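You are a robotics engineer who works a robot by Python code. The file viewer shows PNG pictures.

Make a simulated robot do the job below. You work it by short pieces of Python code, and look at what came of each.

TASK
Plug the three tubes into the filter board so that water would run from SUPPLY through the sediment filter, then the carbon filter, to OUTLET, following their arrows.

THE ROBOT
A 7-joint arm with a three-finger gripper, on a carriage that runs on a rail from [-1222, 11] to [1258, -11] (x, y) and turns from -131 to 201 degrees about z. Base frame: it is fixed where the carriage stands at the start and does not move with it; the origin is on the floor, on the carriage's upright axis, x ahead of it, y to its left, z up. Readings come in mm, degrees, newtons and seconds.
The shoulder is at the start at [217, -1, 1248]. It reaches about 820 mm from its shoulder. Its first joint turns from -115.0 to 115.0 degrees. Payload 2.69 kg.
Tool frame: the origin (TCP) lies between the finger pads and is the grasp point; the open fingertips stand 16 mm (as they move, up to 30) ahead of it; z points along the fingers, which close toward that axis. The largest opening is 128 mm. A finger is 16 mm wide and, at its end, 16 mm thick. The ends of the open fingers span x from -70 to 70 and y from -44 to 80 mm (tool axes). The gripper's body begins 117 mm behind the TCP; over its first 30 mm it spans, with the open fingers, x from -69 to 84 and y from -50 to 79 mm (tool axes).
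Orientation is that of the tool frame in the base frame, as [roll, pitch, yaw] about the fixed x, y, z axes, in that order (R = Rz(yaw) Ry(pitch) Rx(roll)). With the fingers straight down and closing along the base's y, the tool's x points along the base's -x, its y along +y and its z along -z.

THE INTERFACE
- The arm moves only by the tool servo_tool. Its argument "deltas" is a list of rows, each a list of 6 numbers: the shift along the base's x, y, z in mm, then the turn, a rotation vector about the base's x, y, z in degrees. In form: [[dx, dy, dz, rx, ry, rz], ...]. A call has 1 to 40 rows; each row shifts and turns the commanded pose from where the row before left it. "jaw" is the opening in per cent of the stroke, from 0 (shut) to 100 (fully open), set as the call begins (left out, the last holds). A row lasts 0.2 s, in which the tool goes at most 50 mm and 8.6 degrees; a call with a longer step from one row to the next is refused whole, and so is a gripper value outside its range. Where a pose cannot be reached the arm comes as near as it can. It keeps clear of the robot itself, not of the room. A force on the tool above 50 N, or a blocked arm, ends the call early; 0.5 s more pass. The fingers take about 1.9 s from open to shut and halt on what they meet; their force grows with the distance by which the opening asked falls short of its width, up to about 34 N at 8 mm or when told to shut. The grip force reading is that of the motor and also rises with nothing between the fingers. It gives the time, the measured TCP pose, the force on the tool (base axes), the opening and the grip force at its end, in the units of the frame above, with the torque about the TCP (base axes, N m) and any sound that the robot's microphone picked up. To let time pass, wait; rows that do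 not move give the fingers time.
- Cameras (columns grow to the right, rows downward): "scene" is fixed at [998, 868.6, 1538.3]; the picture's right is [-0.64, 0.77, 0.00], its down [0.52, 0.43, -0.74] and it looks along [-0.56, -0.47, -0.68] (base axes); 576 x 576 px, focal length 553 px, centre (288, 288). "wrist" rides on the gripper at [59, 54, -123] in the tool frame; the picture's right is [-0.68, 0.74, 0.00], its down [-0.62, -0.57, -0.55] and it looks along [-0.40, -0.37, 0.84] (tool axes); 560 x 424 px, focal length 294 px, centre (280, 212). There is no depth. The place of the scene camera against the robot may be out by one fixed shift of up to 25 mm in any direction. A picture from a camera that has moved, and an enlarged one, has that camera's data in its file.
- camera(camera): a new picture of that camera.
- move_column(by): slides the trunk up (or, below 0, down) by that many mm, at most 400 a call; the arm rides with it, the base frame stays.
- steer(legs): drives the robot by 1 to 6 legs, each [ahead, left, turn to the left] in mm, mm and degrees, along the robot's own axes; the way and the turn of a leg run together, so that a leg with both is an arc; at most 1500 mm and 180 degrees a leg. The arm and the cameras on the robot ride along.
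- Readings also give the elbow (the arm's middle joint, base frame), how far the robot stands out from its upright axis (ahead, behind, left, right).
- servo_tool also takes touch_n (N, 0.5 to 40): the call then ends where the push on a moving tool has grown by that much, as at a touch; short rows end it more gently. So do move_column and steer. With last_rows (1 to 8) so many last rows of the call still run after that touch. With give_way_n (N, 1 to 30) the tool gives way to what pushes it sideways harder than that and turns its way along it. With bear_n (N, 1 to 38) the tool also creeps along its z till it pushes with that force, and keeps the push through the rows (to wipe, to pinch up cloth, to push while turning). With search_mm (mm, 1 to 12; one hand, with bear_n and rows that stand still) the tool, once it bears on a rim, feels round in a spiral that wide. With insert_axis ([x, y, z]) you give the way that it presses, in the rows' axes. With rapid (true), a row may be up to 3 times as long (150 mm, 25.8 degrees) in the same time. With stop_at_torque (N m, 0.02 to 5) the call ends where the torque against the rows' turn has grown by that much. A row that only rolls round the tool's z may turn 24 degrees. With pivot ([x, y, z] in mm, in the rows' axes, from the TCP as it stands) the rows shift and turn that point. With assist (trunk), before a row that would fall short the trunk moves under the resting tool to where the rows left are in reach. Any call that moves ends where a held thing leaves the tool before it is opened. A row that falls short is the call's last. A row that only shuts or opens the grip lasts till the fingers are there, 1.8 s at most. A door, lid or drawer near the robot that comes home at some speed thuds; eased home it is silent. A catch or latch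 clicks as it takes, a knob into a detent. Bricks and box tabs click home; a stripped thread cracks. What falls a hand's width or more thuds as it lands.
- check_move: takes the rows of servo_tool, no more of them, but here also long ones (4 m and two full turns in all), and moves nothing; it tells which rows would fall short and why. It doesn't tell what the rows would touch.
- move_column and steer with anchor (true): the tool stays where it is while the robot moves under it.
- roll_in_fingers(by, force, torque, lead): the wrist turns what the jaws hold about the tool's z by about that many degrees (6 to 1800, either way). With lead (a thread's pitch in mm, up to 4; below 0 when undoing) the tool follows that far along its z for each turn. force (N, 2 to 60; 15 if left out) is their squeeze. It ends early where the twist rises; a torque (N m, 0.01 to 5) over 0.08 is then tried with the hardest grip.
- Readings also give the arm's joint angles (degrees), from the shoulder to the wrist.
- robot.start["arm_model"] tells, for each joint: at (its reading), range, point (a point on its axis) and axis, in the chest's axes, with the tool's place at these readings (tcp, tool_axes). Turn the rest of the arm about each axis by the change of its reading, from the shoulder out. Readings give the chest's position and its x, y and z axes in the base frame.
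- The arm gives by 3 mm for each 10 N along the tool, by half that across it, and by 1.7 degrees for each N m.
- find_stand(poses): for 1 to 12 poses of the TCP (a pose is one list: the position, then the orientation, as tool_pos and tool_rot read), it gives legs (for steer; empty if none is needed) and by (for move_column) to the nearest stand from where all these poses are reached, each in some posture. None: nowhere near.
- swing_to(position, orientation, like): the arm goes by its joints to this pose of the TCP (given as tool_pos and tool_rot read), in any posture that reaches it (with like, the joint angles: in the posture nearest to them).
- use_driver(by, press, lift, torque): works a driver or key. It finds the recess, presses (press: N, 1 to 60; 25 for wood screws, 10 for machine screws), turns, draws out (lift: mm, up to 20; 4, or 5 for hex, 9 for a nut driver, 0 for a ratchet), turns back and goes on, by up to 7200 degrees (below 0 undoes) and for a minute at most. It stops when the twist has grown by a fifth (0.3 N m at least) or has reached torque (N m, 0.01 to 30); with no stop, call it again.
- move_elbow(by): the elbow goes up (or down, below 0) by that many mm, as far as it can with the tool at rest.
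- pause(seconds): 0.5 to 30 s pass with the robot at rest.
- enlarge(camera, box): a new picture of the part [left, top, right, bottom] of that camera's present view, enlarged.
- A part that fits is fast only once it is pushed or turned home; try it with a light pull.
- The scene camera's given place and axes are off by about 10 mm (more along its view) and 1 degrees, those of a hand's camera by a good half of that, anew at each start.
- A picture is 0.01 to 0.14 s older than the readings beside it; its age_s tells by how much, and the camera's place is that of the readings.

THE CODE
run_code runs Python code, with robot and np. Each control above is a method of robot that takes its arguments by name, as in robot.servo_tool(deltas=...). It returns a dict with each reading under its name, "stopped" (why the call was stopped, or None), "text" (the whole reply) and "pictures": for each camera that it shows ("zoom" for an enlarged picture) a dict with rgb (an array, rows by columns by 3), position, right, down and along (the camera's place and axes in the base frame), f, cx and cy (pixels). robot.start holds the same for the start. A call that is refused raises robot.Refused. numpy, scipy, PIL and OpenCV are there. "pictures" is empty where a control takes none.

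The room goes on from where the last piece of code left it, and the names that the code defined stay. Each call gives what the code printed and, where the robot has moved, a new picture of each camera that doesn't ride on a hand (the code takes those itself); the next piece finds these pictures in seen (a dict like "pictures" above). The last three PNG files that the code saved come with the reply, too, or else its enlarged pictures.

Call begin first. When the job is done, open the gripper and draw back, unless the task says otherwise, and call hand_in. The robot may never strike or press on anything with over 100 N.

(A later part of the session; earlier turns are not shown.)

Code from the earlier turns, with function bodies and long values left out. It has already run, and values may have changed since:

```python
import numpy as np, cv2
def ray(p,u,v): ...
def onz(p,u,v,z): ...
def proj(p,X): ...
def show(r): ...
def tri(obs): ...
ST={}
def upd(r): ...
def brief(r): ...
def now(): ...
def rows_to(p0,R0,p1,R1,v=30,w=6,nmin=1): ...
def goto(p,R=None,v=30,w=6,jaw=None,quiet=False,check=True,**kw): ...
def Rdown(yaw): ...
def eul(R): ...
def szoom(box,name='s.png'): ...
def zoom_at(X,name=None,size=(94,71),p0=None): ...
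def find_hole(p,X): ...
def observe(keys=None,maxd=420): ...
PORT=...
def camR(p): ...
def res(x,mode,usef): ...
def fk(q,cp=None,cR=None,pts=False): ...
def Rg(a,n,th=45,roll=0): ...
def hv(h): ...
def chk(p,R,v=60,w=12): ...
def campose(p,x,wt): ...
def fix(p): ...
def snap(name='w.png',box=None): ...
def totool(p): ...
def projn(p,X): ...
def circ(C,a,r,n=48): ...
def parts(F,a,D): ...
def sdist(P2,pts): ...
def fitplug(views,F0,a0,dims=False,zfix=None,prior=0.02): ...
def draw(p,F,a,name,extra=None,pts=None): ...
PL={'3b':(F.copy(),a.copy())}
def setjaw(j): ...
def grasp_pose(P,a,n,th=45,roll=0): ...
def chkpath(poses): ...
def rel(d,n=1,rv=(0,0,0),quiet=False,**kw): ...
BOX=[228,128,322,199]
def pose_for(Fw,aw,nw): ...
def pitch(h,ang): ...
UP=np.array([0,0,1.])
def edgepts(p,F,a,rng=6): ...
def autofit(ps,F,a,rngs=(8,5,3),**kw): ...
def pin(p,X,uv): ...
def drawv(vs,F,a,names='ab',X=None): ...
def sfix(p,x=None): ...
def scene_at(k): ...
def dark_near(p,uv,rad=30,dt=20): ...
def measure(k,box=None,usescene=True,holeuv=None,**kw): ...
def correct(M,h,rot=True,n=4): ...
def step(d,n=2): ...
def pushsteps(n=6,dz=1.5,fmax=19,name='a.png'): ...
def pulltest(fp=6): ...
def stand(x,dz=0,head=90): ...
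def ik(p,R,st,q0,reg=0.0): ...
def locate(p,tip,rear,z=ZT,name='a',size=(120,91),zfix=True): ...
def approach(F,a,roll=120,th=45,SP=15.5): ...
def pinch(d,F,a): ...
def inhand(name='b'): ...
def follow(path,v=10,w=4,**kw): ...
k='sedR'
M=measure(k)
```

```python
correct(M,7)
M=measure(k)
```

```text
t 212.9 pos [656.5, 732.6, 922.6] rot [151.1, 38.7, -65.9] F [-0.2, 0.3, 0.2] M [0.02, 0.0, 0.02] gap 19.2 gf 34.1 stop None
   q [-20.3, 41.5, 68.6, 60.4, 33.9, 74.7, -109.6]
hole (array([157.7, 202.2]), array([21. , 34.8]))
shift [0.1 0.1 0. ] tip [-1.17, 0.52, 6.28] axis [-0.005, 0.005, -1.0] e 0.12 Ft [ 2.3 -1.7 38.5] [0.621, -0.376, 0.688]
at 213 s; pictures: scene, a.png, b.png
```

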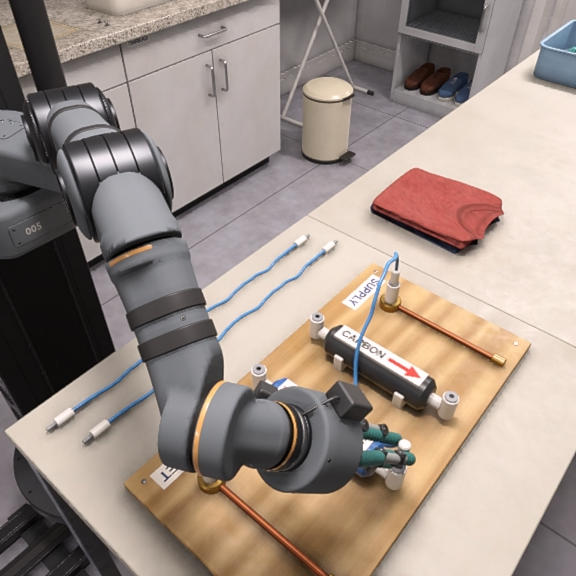

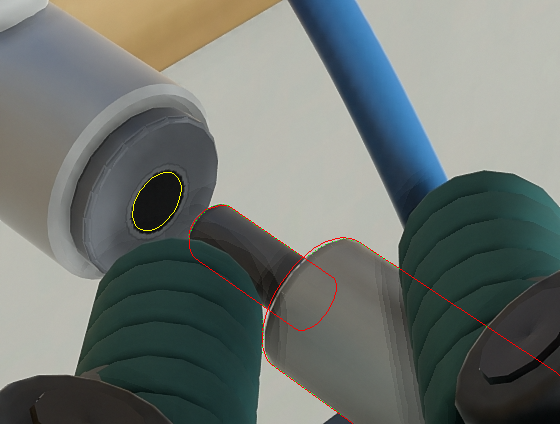

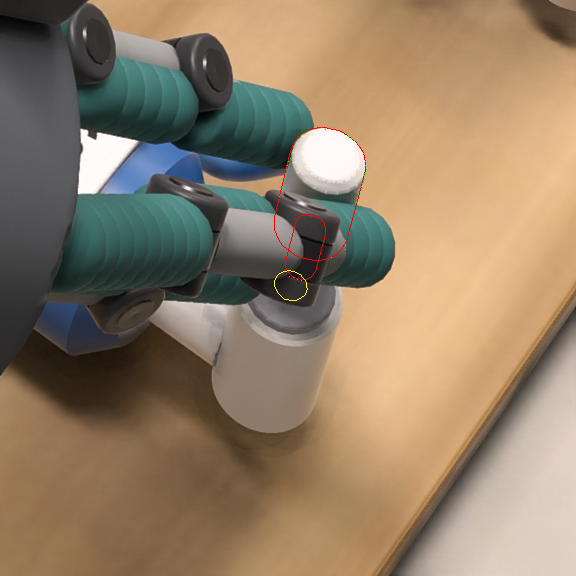

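```python
rel([1.0,-0.45,-1],2,quiet=True)
M=measure(k)
if np.linalg.norm(M['tip'][:2])<0.9:
    rel([-0.7*M['tip'][0],-0.7*M['tip'][1],-M['tip'][2]+2],3,quiet=True);now();print(ST['p'])
    rel([0,0,-10],14,touch_n=4)
    r=now();print(r['mean force'],r['tool_pos']);snap('c.png',BOX)
```

```text
hole (array([174.4, 200.9]), array([20.5, 34.5]))
shift [0.1 0.1 0.1] tip [-0.02, 1.03, 4.95] axis [-0.009, 0.023, -1.0] e 0.16 Ft [ 2.4 -1.7 38.5] [0.606, -0.385, 0.695]
at 214 s; pictures: scene, a.png, b.png
```

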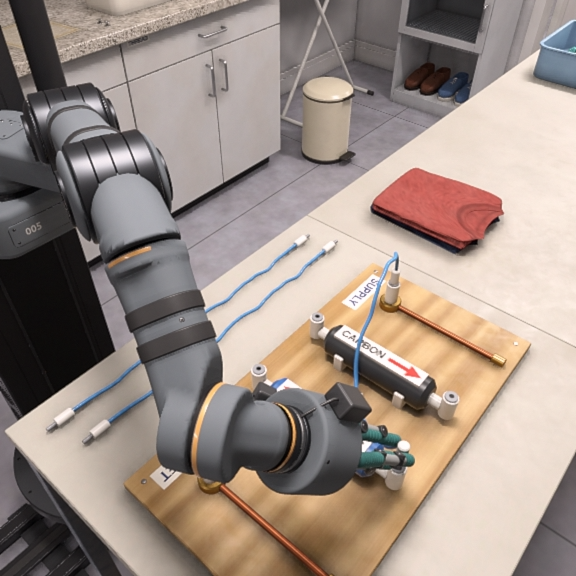

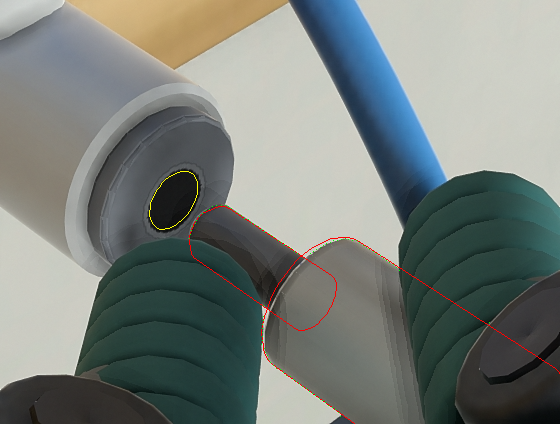

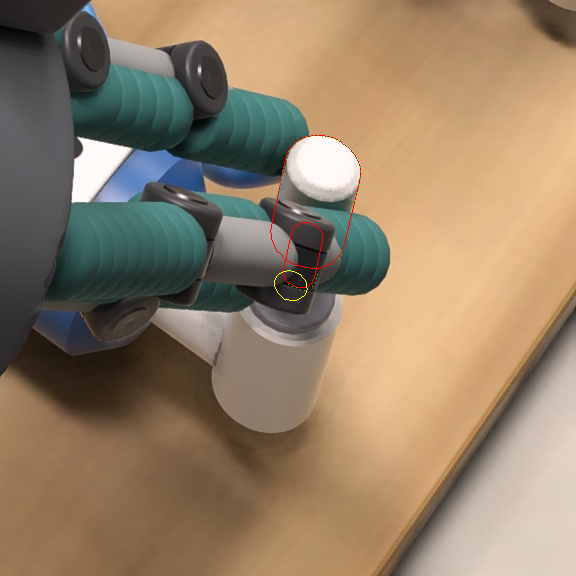

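```python
rel([0,-0.5,-3],3,quiet=True);now();print(ST['p']);snap('a.png',BOX)
rel([0,0,-10],14,touch_n=4)
r=now();print(r['mean force'],r['tool_pos']);snap('c.png',BOX);
```

```text
[657.8 731.8 916.8]
t 219.1 pos [656.9, 733.4, 912.7] rot [150.9, 39.2, -66.1] F [0.0, 0.4, 0.0] M [0.02, 0.02, -0.02] gap 19.2 gf 34.1 stop stopped in row 14: the force on the tool changed by as much as was asked; the commanded pose now lies on the row's line, as far along as the tool got
   q [-20.2, 41.7, 70.2, 60.1, 35.0, 74.0, -110.9]
   ! stopped in row 14: the force on the tool changed by as much as was asked; the commanded pose now lies on the row's line, as far along as the tool got
[-0.36, 1.22, 0.09] [656.9, 733.3, 912.6]
at 220 s; pictures: scene, a.png, c.png
```

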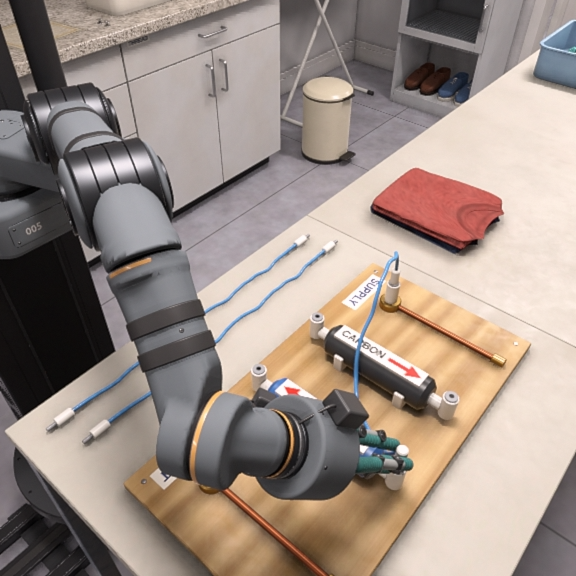

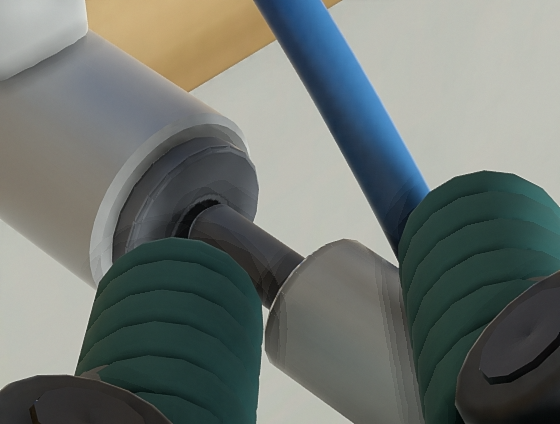

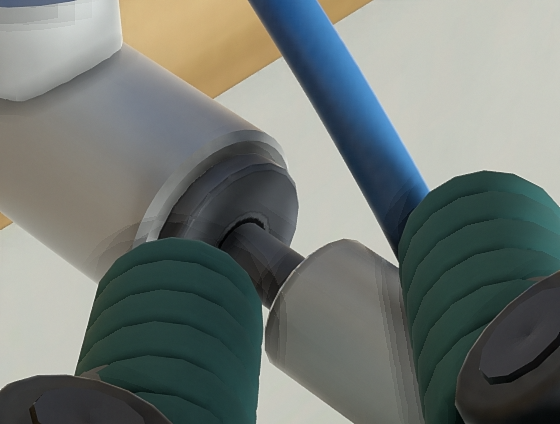

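```python
pushsteps(12,1.5,18)
```

```text
[657.1, 733.3, 912.4] F [-0.63, 0.26, 3.54] M [0.06, 0.09, 0.01] gap 19.2 []
[659.1, 733.1, 911.1] F [0.2, 1.41, 4.74] M [0.08, 0.11, -0.02] gap 19.2 []
[658.0, 734.3, 907.5] F [0.15, 2.08, 2.77] M [0.09, 0.08, -0.01] gap 19.2 []
[658.2, 733.6, 905.6] F [-1.64, 1.71, 4.12] M [0.12, 0.15, -0.05] gap 19.2 []
[658.3, 733.5, 905.1] F [-1.32, 1.42, 5.6] M [0.1, 0.21, 0.03] gap 19.2 []
[658.7, 732.9, 904.9] F [-0.55, 1.04, 7.08] M [0.12, 0.17, -0.05] gap 19.2 []
[657.7, 732.8, 905.2] F [-0.27, 1.09, 8.93] M [0.15, 0.23, -0.02] gap 19.2 []
[658.6, 734.4, 904.9] F [-0.76, 0.78, 11.02] M [0.13, 0.26, -0.02] gap 19.2 []
[658.7, 734.4, 904.4] F [-0.11, 0.79, 12.84] M [0.13, 0.33, 0.03] gap 19.2 []
[659.6, 733.0, 899.2] F [-0.88, 1.15, 10.21] M [0.13, 0.26, 0.0] gap 19.2 ['heard: snap']
[659.7, 733.1, 899.1] F [-1.38, -0.06, 11.32] M [0.12, 0.28, 0.01] gap 19.2 []
[659.7, 732.9, 899.0] F [-0.72, -0.02, 14.54] M [0.13, 0.29, 0.0] gap 19.2 []
at 233 s; pictures: scene, a.png
```

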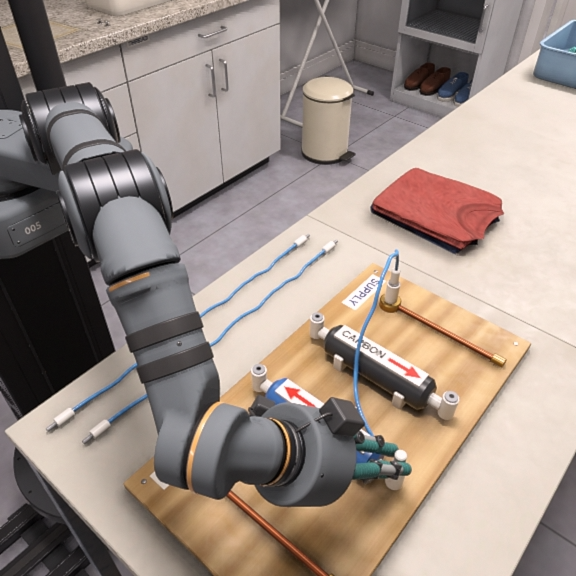

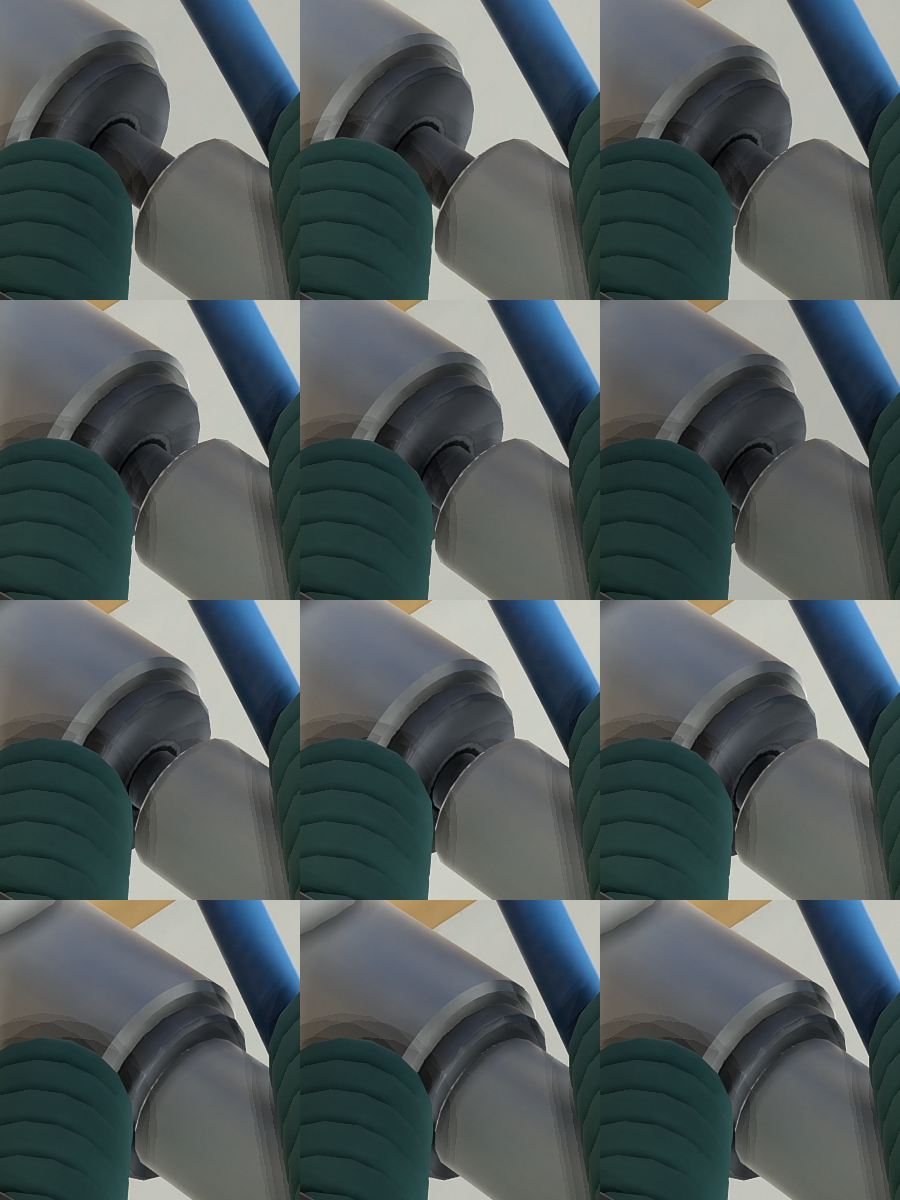

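```python
step([0,0,-1.5])
pulltest(4)
def release():
    r=setjaw(28);print(r['finger_gap'],r['mean force'])
    rel(-ST['R'][:,2]*50,6,touch_n=6)
    goto(ST['p']+[0,0,60],quiet=True)
release()
snap('b.png');szoom([300,230,500,510],'c.png');
```

```text
[659.7, 732.9, 898.9] F [-0.82, -0.05, 17.31] M [0.18, 0.39, -0.02] gap 19.2 []
[659.3, 733.1, 899.2] F [-0.42, 1.22, 7.29] M [0.13, 0.18, 0.0] gap 19.2 []
[659.3, 733.1, 899.2] F [-1.01, 2.64, 5.93] M [0.1, 0.14, -0.05] gap 19.2 []
[659.2, 733.1, 899.2] F [-0.53, 3.08, 4.51] M [0.14, 0.07, -0.07] gap 19.2 []
[659.2, 733.2, 899.3] F [0.17, 1.91, 2.82] M [0.09, 0.08, 0.0] gap 19.2 []
[659.1, 733.2, 899.3] F [-0.12, 3.78, 0.59] M [0.12, 0.02, -0.08] gap 19.2 []
[659.2, 733.3, 899.4] F [-1.1, 3.2, -0.59] M [0.05, 0.02, -0.06] gap 19.2 []
[659.1, 733.3, 899.4] F [-1.96, 3.07, -2.47] M [0.1, -0.02, -0.02] gap 19.2 []
[659.1, 733.3, 899.5] F [-1.4, 3.21, -4.46] M [0.09, -0.09, -0.04] gap 19.2 []
[659.2, 733.3, 899.5] F [-1.76, 2.46, -2.44] M [0.04, 0.0, -0.04] gap 19.2 []
35.5 [0.21, -0.4, -0.55]
t 247.8 pos [690.5, 717.8, 936.4] rot [151.2, 39.1, -66.0] F [0.4, -0.4, -0.1] M [-0.01, 0.03, 0.0] gap 35.5 gf 0.0 stop None
   q [-18.4, 43.8, 65.6, 63.8, 31.6, 77.6, -113.2]
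at 249 s; pictures: scene, a.png, b.png, c.png
```

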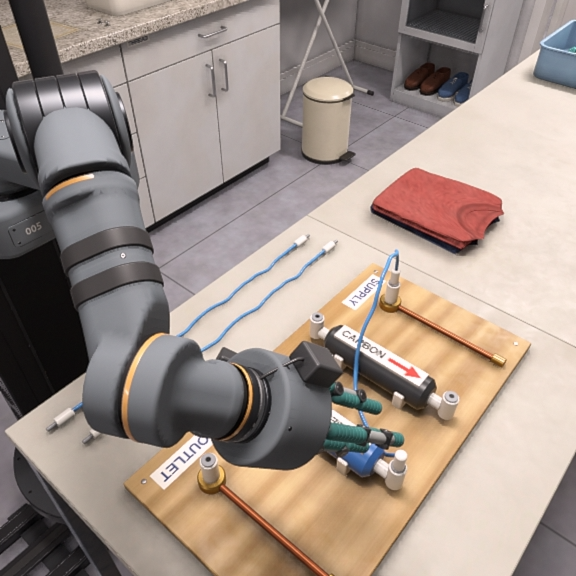

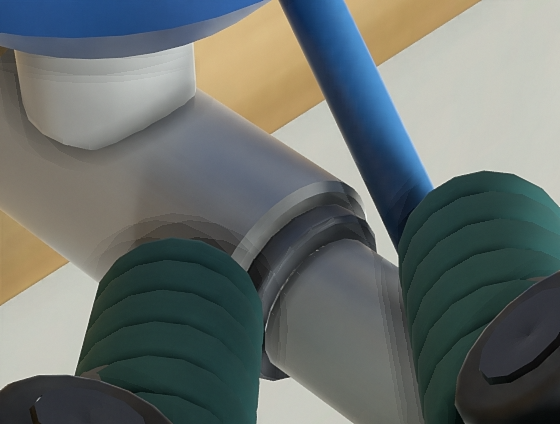

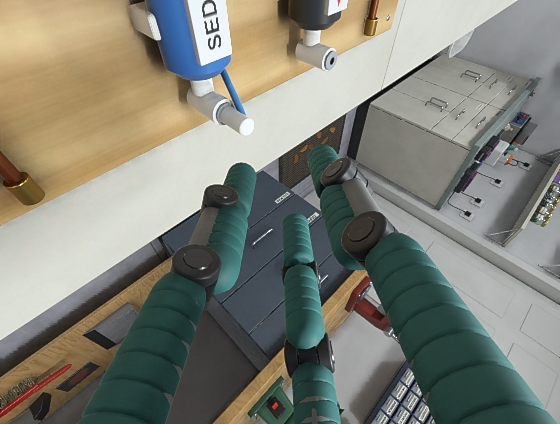

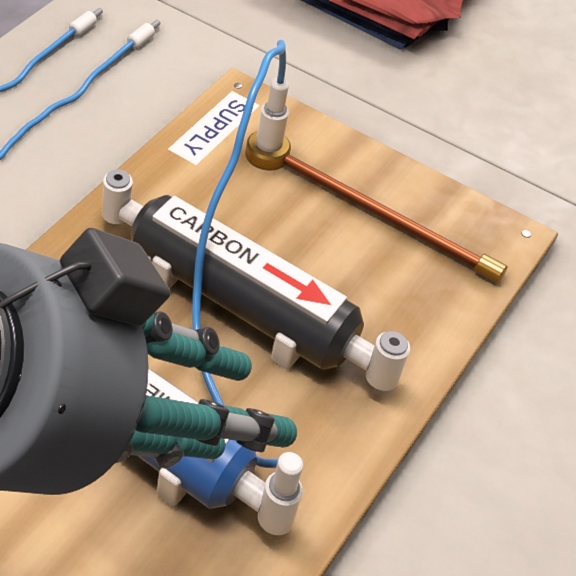

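```python
goto([760,560,1020],quiet=True)
goto([820,390,930],Rdown(-45),jaw=70);now()
p=snap('c.png');F,a=PL['2a']
F,a,vs=locate(p,proj(p,F+16*a),proj(p,F-28*a),name='c');PL['2a']=(F,a)
d=approach(F,a)
szoom([50,370,170,490],'b.png');
```

```text
t 252.7 pos [818.1, 389.6, 931.4] rot [179.9, -0.3, -45.0] F [0.7, -1.1, -0.1] M [-0.01, 0.0, 0.02] gap 90.3 gf 0.0 stop None
   q [-42.9, 85.9, 27.6, 123.4, -9.1, 33.6, -97.8]
len 43.99681206368858
[841.6 362.9 807.6] [1.0, -0.011, 0.0] heading -0.656346901371098 0.07518632359667311
t 258.8 pos [814.3, 365.1, 841.0] rot [-153.5, -37.9, -40.0] F [-1.1, 1.3, 0.9] M [0.01, 0.0, 0.01] gap 30.6 gf 0.0 stop None
   q [-97.6, 107.3, 66.8, 107.4, -108.3, 51.6, 8.2]
plug [841.  364.5 807.6] [1.0, -0.007, -0.001] 0.06985067763499324 to go [-0.2  0.4 -8.8]
at 259 s; pictures: scene, c.png, a.png, b.png
```

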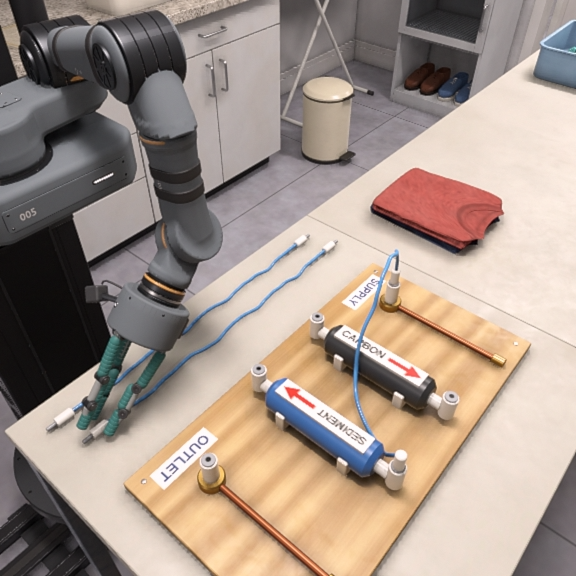

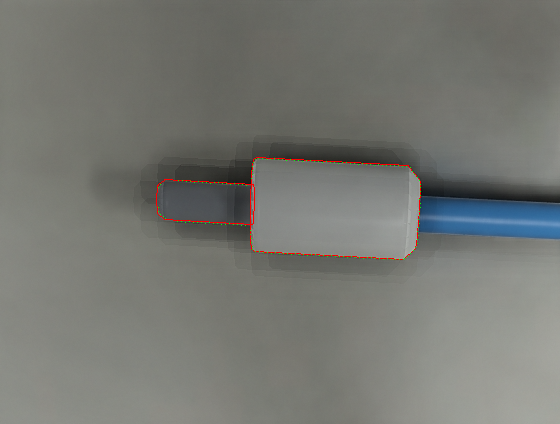

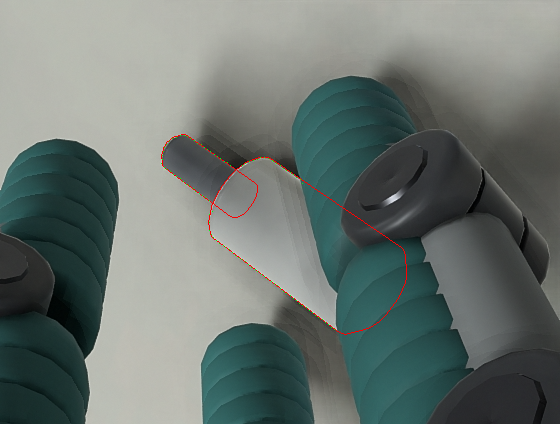

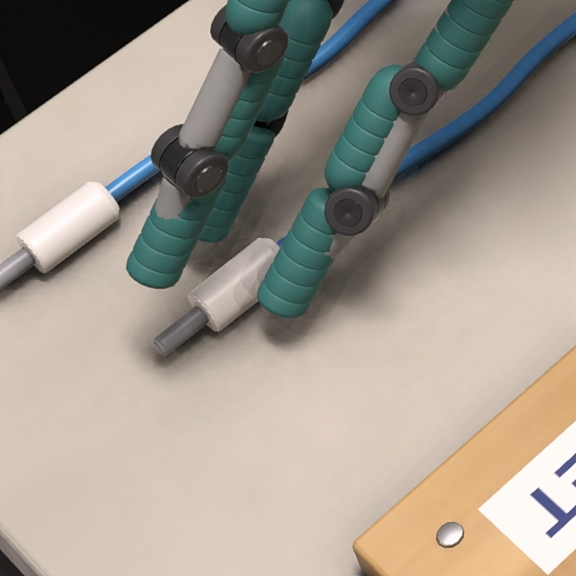

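```python
pinch(d,F,a)
rel([-5,0,40],8);inhand();
```

```text
t 262.4 pos [814.8, 364.6, 834.1] rot [-153.5, -37.8, -40.0] F [-0.5, -0.1, 0.8] M [0.0, 0.05, 0.02] gap 30.6 gf 0.0 stop stopped in row 9: the force on the tool changed by as much as was asked; the commanded pose now lies on the row's line, as far along as the tool got
   q [-97.5, 107.1, 68.1, 106.5, -108.6, 51.6, 8.7]
   ! stopped in row 9: the force on the tool changed by as much as was asked; the commanded pose now lies on the row's line, as far along as the tool got
22.3
t 265.5 pos [812.8, 364.2, 832.7] rot [-153.4, -37.8, -39.9] F [-0.4, 0.5, 0.2] M [0.0, 0.0, -0.01] gap 22.3 gf 0.1 stop stopped in row 7: the force on the tool changed by as much as was asked; the commanded pose now lies on the row's line, as far along as the tool got
   q [-97.5, 107.1, 68.4, 106.4, -108.7, 51.7, 9.0]
   ! stopped in row 7: the force on the tool changed by as much as was asked; the commanded pose now lies on the row's line, as far along as the tool got
[-0.06, 0.32, 0.47] [812.8, 364.2, 832.7]
t 267.3 pos [813.2, 364.5, 832.7] rot [-153.4, -37.8, -39.9] F [-0.1, 0.2, 0.2] M [-0.01, -0.01, -0.01] gap 19.1 gf 33.6 stop None
   q [-97.5, 107.1, 68.4, 106.3, -108.7, 51.7, 8.9]
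[-0.01, 0.3, 0.37]
[ 2.2 -1.2 38.1] [0.607, -0.36, 0.709] 0.07202544504542926
t 269.4 pos [808.4, 364.6, 873.3] rot [-153.5, -38.0, -39.9] F [-0.5, -0.4, -0.4] M [0.0, 0.01, -0.01] gap 19.1 gf 34.1 stop None
   q [-95.7, 104.8, 60.9, 112.3, -106.5, 51.7, 6.6]
at 270 s; pictures: scene, a.png, b.png
```

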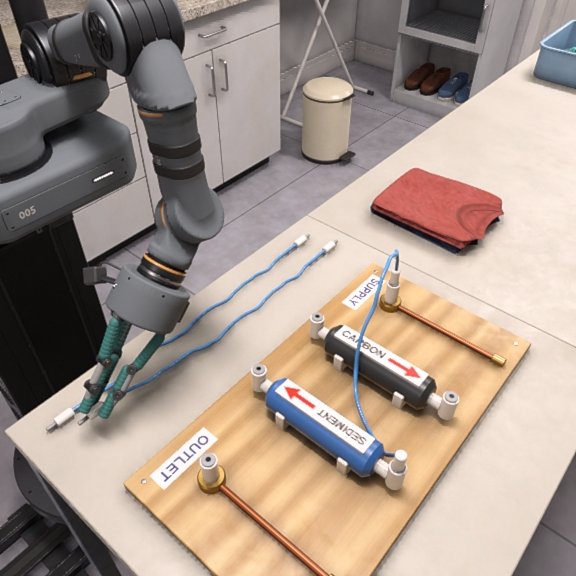

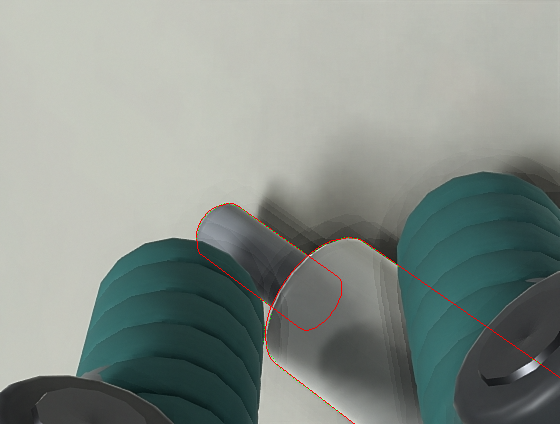

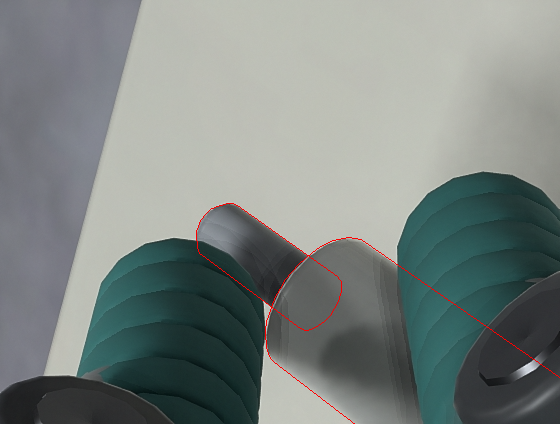

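```python
k='outlet'
ok=follow([pose_for([820,390,875],*pitch(-5,30)),pose_for([800,440,895],*pitch(-15,60)),pose_for([785,510,912],*pitch(-30,90)),pose_for(PORT[k]+[0,0,32],*pitch(-30,90))])
if ok: M=measure(k)
```

```text
t 271.9 pos [809.5, 393.8, 910.7] rot [-172.6, -12.7, -36.1] F [0.0, -0.4, 0.2] M [0.02, -0.01, 0.03] gap 19.1 gf 33.8 stop None
   q [-48.4, 78.3, 34.0, 131.9, -65.2, 17.6, -31.5]
t 274.0 pos [805.6, 437.7, 931.7] rot [172.1, 12.6, -46.1] F [-0.2, 0.3, -0.2] M [0.02, -0.03, 0.0] gap 19.1 gf 33.6 stop None
   q [-0.2, 36.8, 27.2, 135.0, 22.3, 31.8, -119.4]
t 276.2 pos [806.5, 498.3, 941.3] rot [153.1, 37.3, -69.1] F [0.2, 0.6, -0.2] M [-0.03, -0.04, 0.02] gap 19.1 gf 34.0 stop None
   q [9.5, 40.3, 41.9, 123.6, 40.1, 60.3, -148.2]
t 277.7 pos [804.3, 539.4, 931.1] rot [153.3, 37.0, -69.6] F [0.3, -0.7, 0.7] M [0.0, 0.0, 0.03] gap 19.1 gf 33.4 stop None
   q [8.0, 36.5, 45.7, 115.8, 42.0, 61.1, -143.0]
hole (array([126.2, 163.1]), array([21.7, 33.3]))
shift [0.8 0.5 0. ] tip [1.02, -0.97, 15.04] axis [0.028, -0.025, -0.999] e 0.1 Ft [ 2.3 -1.6 38.2] [0.629, -0.366, 0.686]
at 278 s; pictures: scene, a.png, b.png
```

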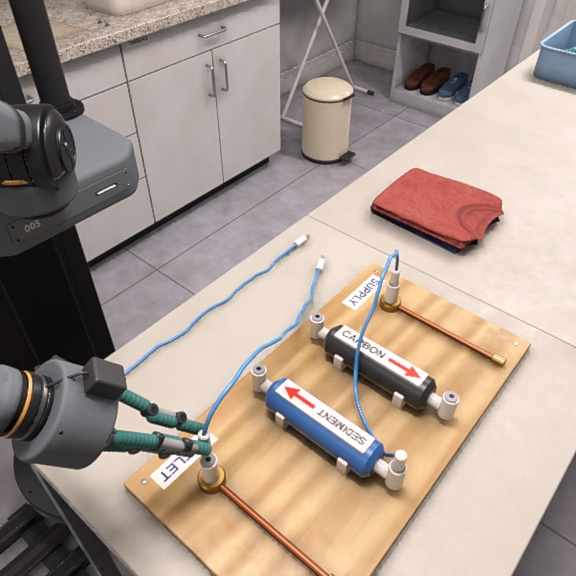

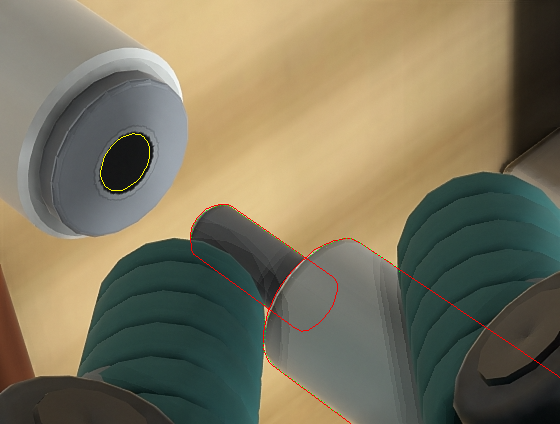

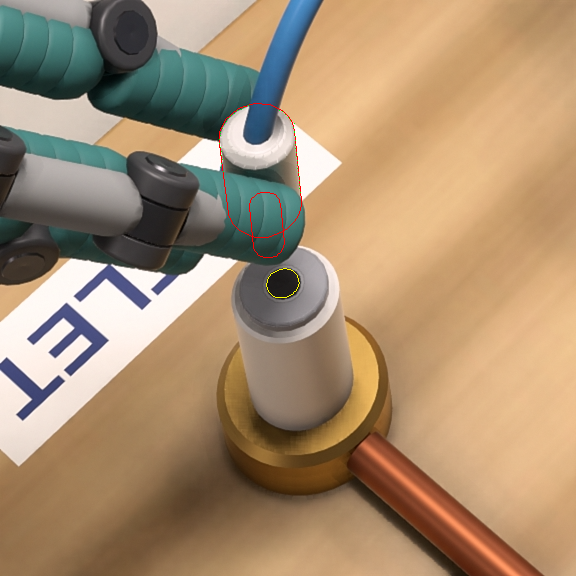

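```python
correct(M,7)
M=measure(k)
```

```text
t 282.6 pos [804.6, 539.6, 923.1] rot [151.9, 38.9, -70.6] F [0.0, -0.7, -0.1] M [-0.03, -0.06, 0.03] gap 19.1 gf 33.7 stop None
   q [8.4, 37.4, 48.7, 115.3, 43.6, 62.2, -147.2]
hole (array([168.6, 191.7]), array([20.6, 34.5]))
shift [ 1.1  0.6 -0.1] tip [0.83, 0.02, 7.08] axis [0.0, 0.004, -1.0] e 0.09 Ft [ 2.4 -1.5 38. ] [0.625, -0.369, 0.688]
at 283 s; pictures: scene, a.png, b.png
```

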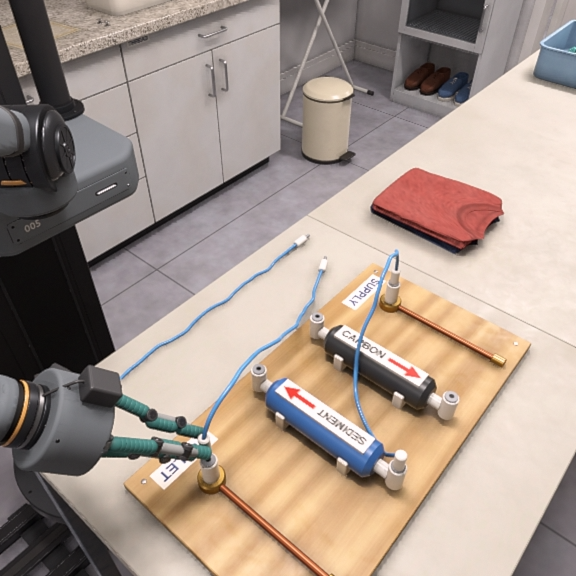

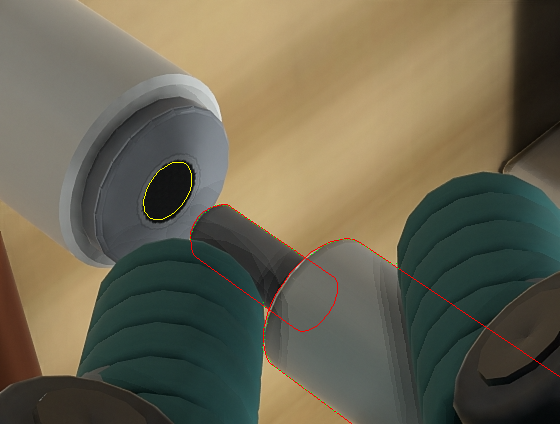

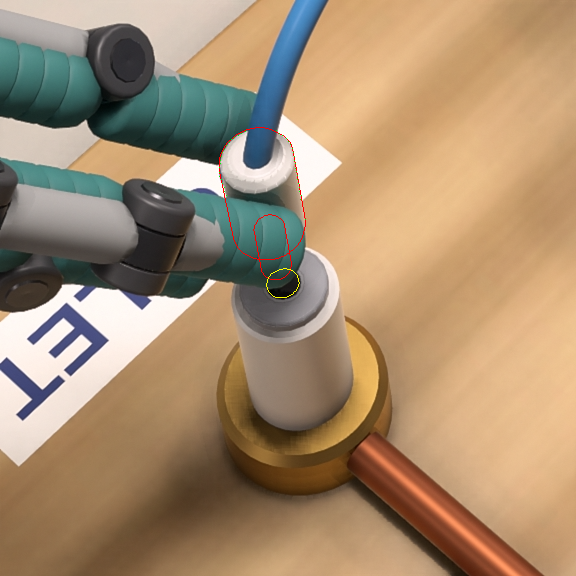

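```python
def enter(M):
    rel([-0.85*M['tip'][0],-0.85*M['tip'][1],-M['tip'][2]+2],4,quiet=True);now();print(ST['p']);snap('a.png',BOX)
    rel([0,0,-10],14,touch_n=4)
    r=now();print(r['mean force'],r['tool_pos']);snap('c.png',BOX)
enter(M)
```

```text
[804.3 541.3 916.8]
t 291.4 pos [804.5, 540.1, 911.1] rot [152.0, 38.9, -70.5] F [0.2, 0.9, 0.7] M [0.03, -0.03, -0.05] gap 19.1 gf 33.4 stop stopped in row 13: the force on the tool changed by as much as was asked; the commanded pose now lies on the row's line, as far along as the tool got
   q [7.9, 37.9, 50.9, 114.6, 45.0, 61.2, -148.7]
   ! stopped in row 13: the force on the tool changed by as much as was asked; the commanded pose now lies on the row's line, as far along as the tool got
[0.35, 0.67, -0.2] [804.5, 540.1, 911.1]
at 292 s; pictures: scene, a.png, c.png
```

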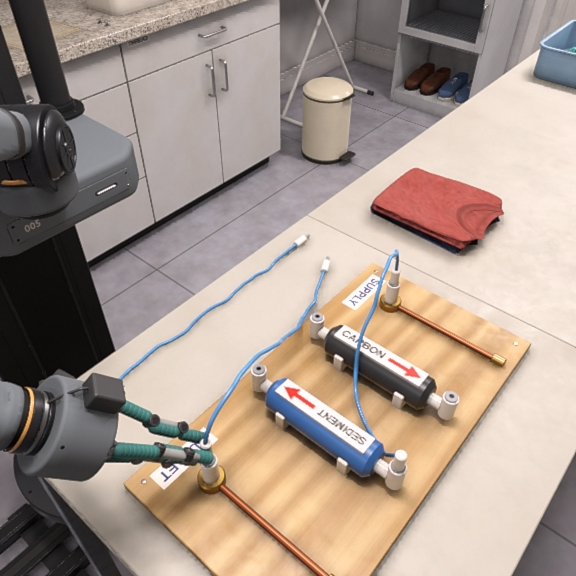

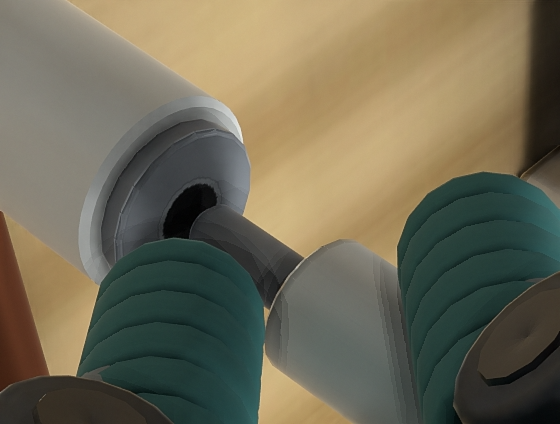

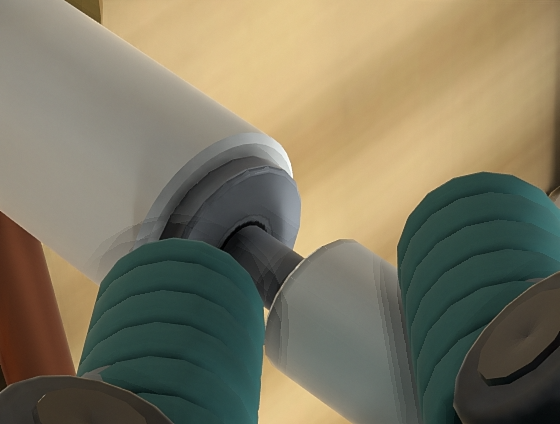

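```python
pushsteps(15,1.5,17)
```

```text
[804.6, 540.0, 911.0] F [0.17, 0.03, 2.77] M [0.06, 0.0, -0.01] gap 19.1 []
[804.2, 539.7, 911.3] F [0.23, 0.56, 4.82] M [0.08, 0.08, 0.02] gap 19.1 []
[804.7, 539.6, 907.3] F [-0.05, 0.33, 3.32] M [0.06, 0.02, -0.02] gap 19.1 []
[804.1, 540.0, 906.8] F [0.18, -0.02, 4.98] M [0.06, 0.08, 0.05] gap 19.1 []
[804.5, 539.5, 905.7] F [-0.23, -0.24, 6.7] M [0.07, 0.16, 0.01] gap 19.1 []
[804.5, 539.5, 905.5] F [0.16, -0.13, 7.29] M [0.09, 0.13, 0.02] gap 19.1 []
[805.2, 539.7, 904.6] F [-0.19, -0.05, 10.59] M [0.14, 0.21, 0.05] gap 19.1 []
[804.5, 539.2, 900.8] F [-0.27, -0.1, 9.65] M [0.15, 0.19, 0.0] gap 19.1 []
[805.6, 540.2, 901.0] F [-0.59, 0.17, 9.63] M [0.12, 0.16, 0.03] gap 19.1 ['heard: snap']
[804.1, 541.1, 900.3] F [-0.06, -0.27, 12.95] M [0.13, 0.31, -0.01] gap 19.1 []
[804.2, 541.1, 900.2] F [0.07, 0.22, 15.18] M [0.19, 0.29, 0.01] gap 19.1 []
[804.2, 541.0, 900.1] F [0.12, 0.13, 20.04] M [0.25, 0.39, 0.02] gap 19.1 []
at 305 s; pictures: scene, a.png
```

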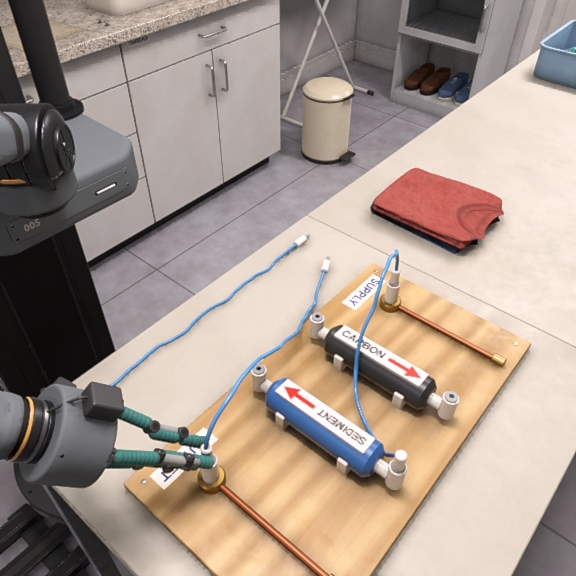

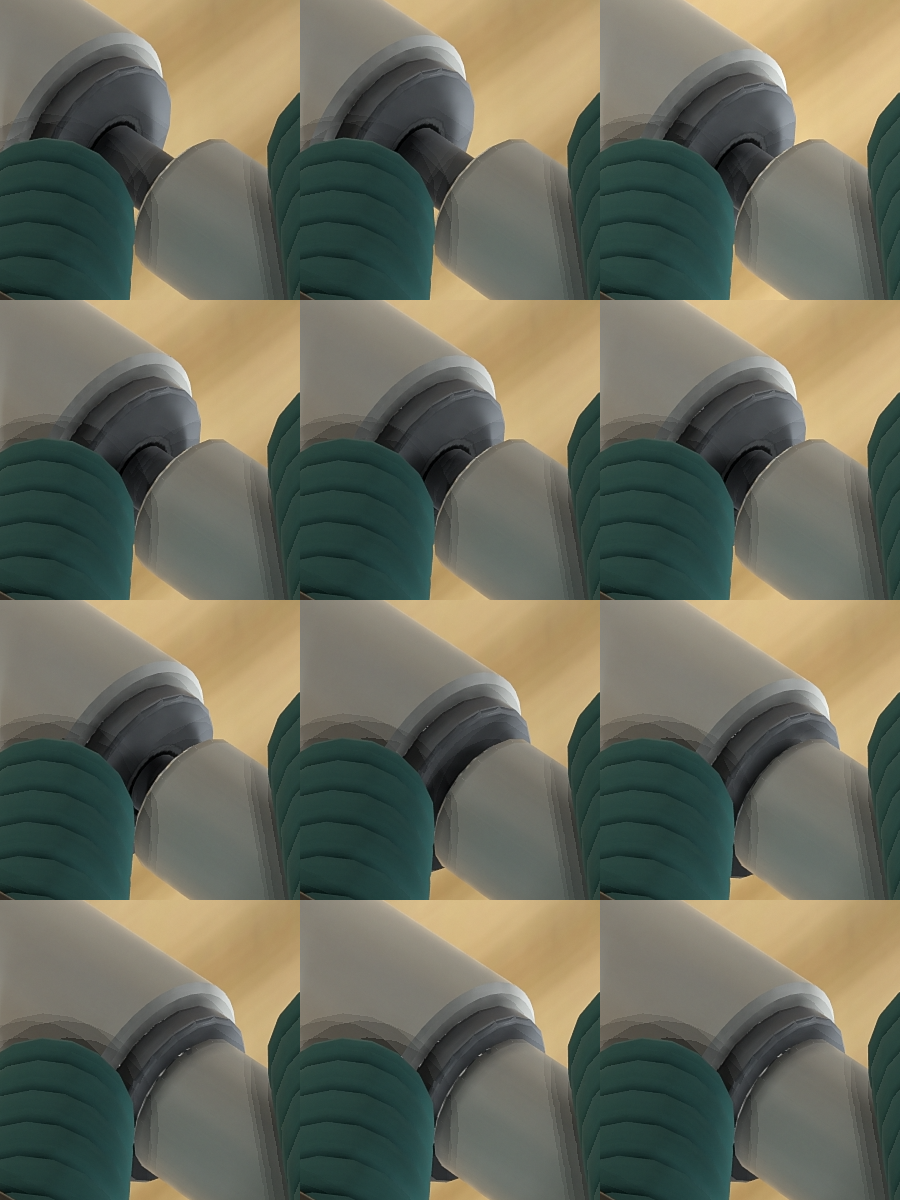

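```python
pulltest(5)
release()
goto([790,480,1060],Rdown(-90))
goto([720,450,1060],Rdown(-150))
print(ST['r']['robot x, y, heading'],ST['r']['chest position'])
g=grasp_pose([320,390,808],hv(205),UP,45,120)
for x in(300,380,460):
    st=stand(x,-106)
    q,e=ik(*g,st,[-50,70,70,100,50,50,30]);print(x,'pick',q.round(),round(e,1))
    for hh in (195,210,225):
        i=grasp_pose(PORT['carbR']+[0,0,15],[0,0,-1],hv(hh),45,120)
        q,e=ik(*i,st,[-20,0,70,60,-60,80,140]);print('    ',hh,q.round(),round(e,1))
```

```text
[804.1, 541.2, 900.3] F [-0.48, 0.13, 10.01] M [0.15, 0.28, 0.01] gap 19.1 []
[803.9, 541.3, 900.5] F [-0.21, 0.11, 5.12] M [0.11, 0.16, -0.04] gap 19.1 []
[803.7, 541.4, 900.7] F [0.91, 1.45, -0.17] M [0.07, 0.0, -0.05] gap 19.1 []
[803.8, 541.5, 900.7] F [0.55, 0.27, -0.2] M [0.06, 0.01, -0.03] gap 19.1 []
[803.7, 541.6, 900.8] F [0.3, -0.69, -3.7] M [-0.04, -0.07, 0.01] gap 19.1 []
[804.9, 539.1, 900.1] F [0.85, -1.61, -10.1] M [-0.2, -0.28, 0.04] gap 19.1 []
[805.1, 538.9, 900.0] F [0.69, -2.42, -0.33] M [-0.09, -0.07, 0.02] gap 19.1 []
35.8 [0.02, 0.03, 0.01]
t 316.7 pos [835.7, 522.4, 932.9] rot [151.9, 38.9, -70.5] F [0.2, -0.2, 0.2] M [0.03, -0.04, 0.0] gap 35.8 gf 0.0 stop None
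   q [12.4, 37.5, 47.2, 114.4, 37.8, 64.9, -146.4]
t 320.1 pos [791.2, 480.7, 1058.5] rot [179.5, 0.2, -89.8] F [-0.1, 1.0, -0.4] M [-0.01, 0.04, -0.02] gap 35.8 gf 0.0 stop None
   q [-13.3, 35.3, 10.2, 114.4, -17.1, 65.0, -41.7]
t 322.8 pos [719.8, 450.0, 1062.1] rot [-179.7, -0.1, -150.2] F [-0.3, 0.0, 0.7] M [0.0, -0.01, 0.01] gap 35.8 gf 0.0 stop None
   q [-29.5, 46.4, 5.8, 119.9, -17.5, 63.9, 24.5]
[707.2, -8.9, 88.6] [705.1, -7.1, 1166.4]
300 pick [ -9.  50.  65. 104.   2.  65.  18.] 0.0
     195 [-25.  30.  73.  55. -75.  60. 122.] 0.0
     210 [-40.  52.  68.  68. -84.  38. 129.] 0.0
     225 [ -48.   67.   65.   75. -102.   20.  141.] 0.0
380 pick [-25.  60.  64. 108.  10.  61.  19.] 0.0
     195 [-29.  26.  74.  52. -74.  67. 122.] 0.0
     210 [-36.  38.  65.  75. -86.  45. 137.] 0.0
     225 [ 25. -40.  58.  94. -99.  44. 156.] 0.0
460 pick [-38.  64.  64. 110.  20.  58.  19.] 0.0
     195 [-30.  18.  78.  42. -73.  79. 119.] 0.0
     210 [-37.  29.  66.  73. -81.  53. 136.] 0.0
     225 [ 32. -60.  65.  76. -82.  55. 139.] 0.0
at 323 s; pictures: scene, a.png
```

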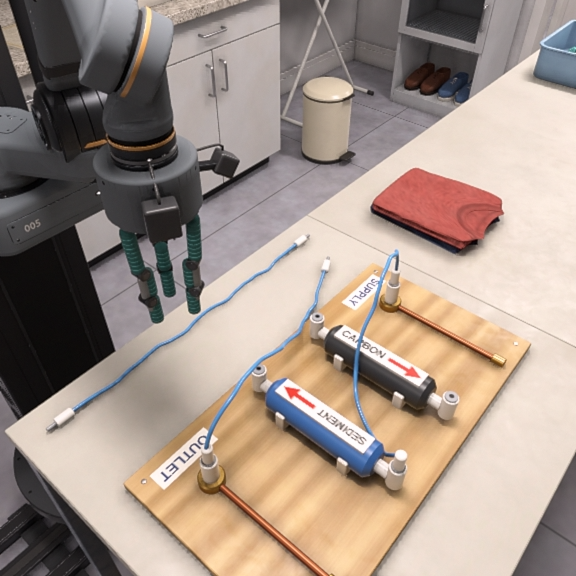

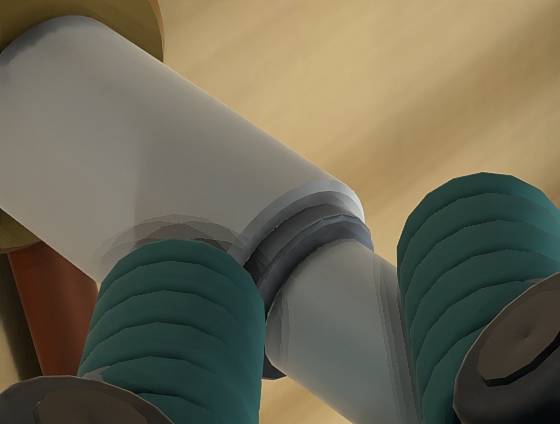

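```python
r=upd(robot.steer(legs=[[-4.4,287,0]]));brief(r);print(r['robot x, y, heading'])
goto([320,380,930],Rdown(-190),jaw=70);now()
p=snap('w.png')
z=szoom([280,215,376,311],'s.png')
```

```text
t 325.1 pos [425.2, 454.9, 1061.2] rot [-179.7, -0.2, -150.2] F [-0.1, -0.6, -0.2] M [0.01, 0.02, -0.02] gap 35.8 gf 0.1 stop None
   q [-29.4, 46.3, 5.9, 119.9, -17.4, 63.9, 24.4]
[414.3, -6.3, 88.6]
t 327.0 pos [321.5, 379.0, 927.7] rot [-179.7, 0.0, 169.9] F [0.3, 0.8, 0.4] M [0.01, 0.0, -0.02] gap 89.1 gf 0.1 stop None
   q [-64.9, 74.5, 23.0, 137.0, -6.1, 23.5, 83.2]
at 327 s; pictures: scene, w.png, s.png
```

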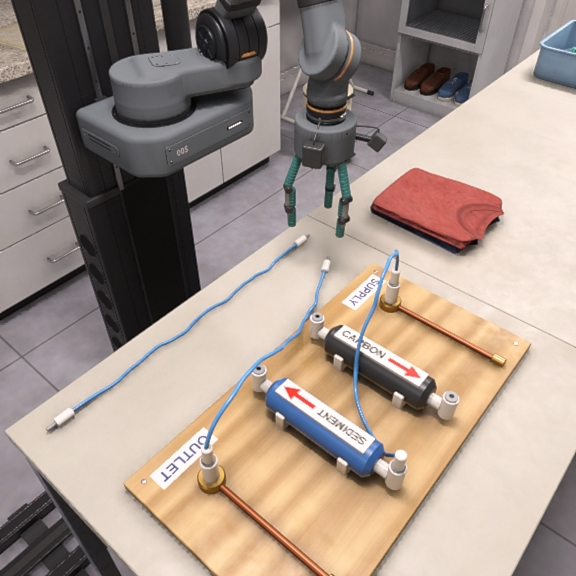

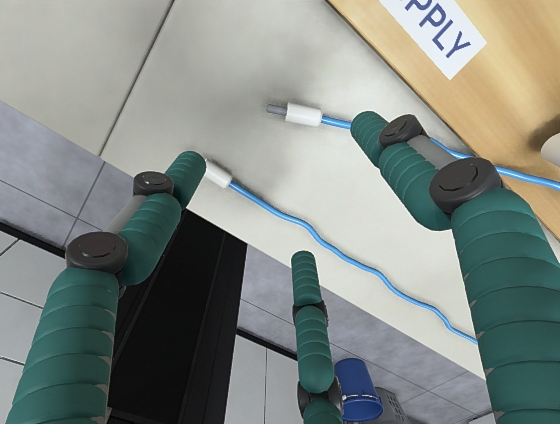

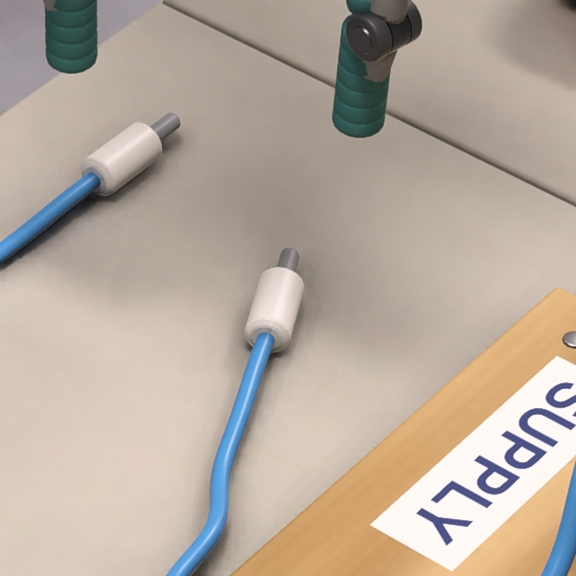

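```python
F,a,vs=locate(p,(265,108),(322,118),name='c');PL['2b']=(F,a)
d=approach(F,a)
szoom([270,200,430,360],'b.png');
```

```text
len 46.35928536848637
[312.  394.3 807.5] [-0.897, -0.443, 0.003] heading -153.70540929975277 0.09552773201131945
t 333.5 pos [336.5, 407.3, 840.8] rot [-153.6, -37.8, 167.1] F [-0.2, -0.1, -0.1] M [-0.01, 0.01, -0.02] gap 30.6 gf 0.0 stop None
   q [-33.6, 63.5, 65.6, 103.4, 10.6, 63.8, 19.7]
plug [313.  395.5 807.5] [-0.895, -0.447, -0.004] 0.08225950536809873 to go [ 1.8  1.3 -8. ]
at 334 s; pictures: scene, c.png, a.png, b.png
```

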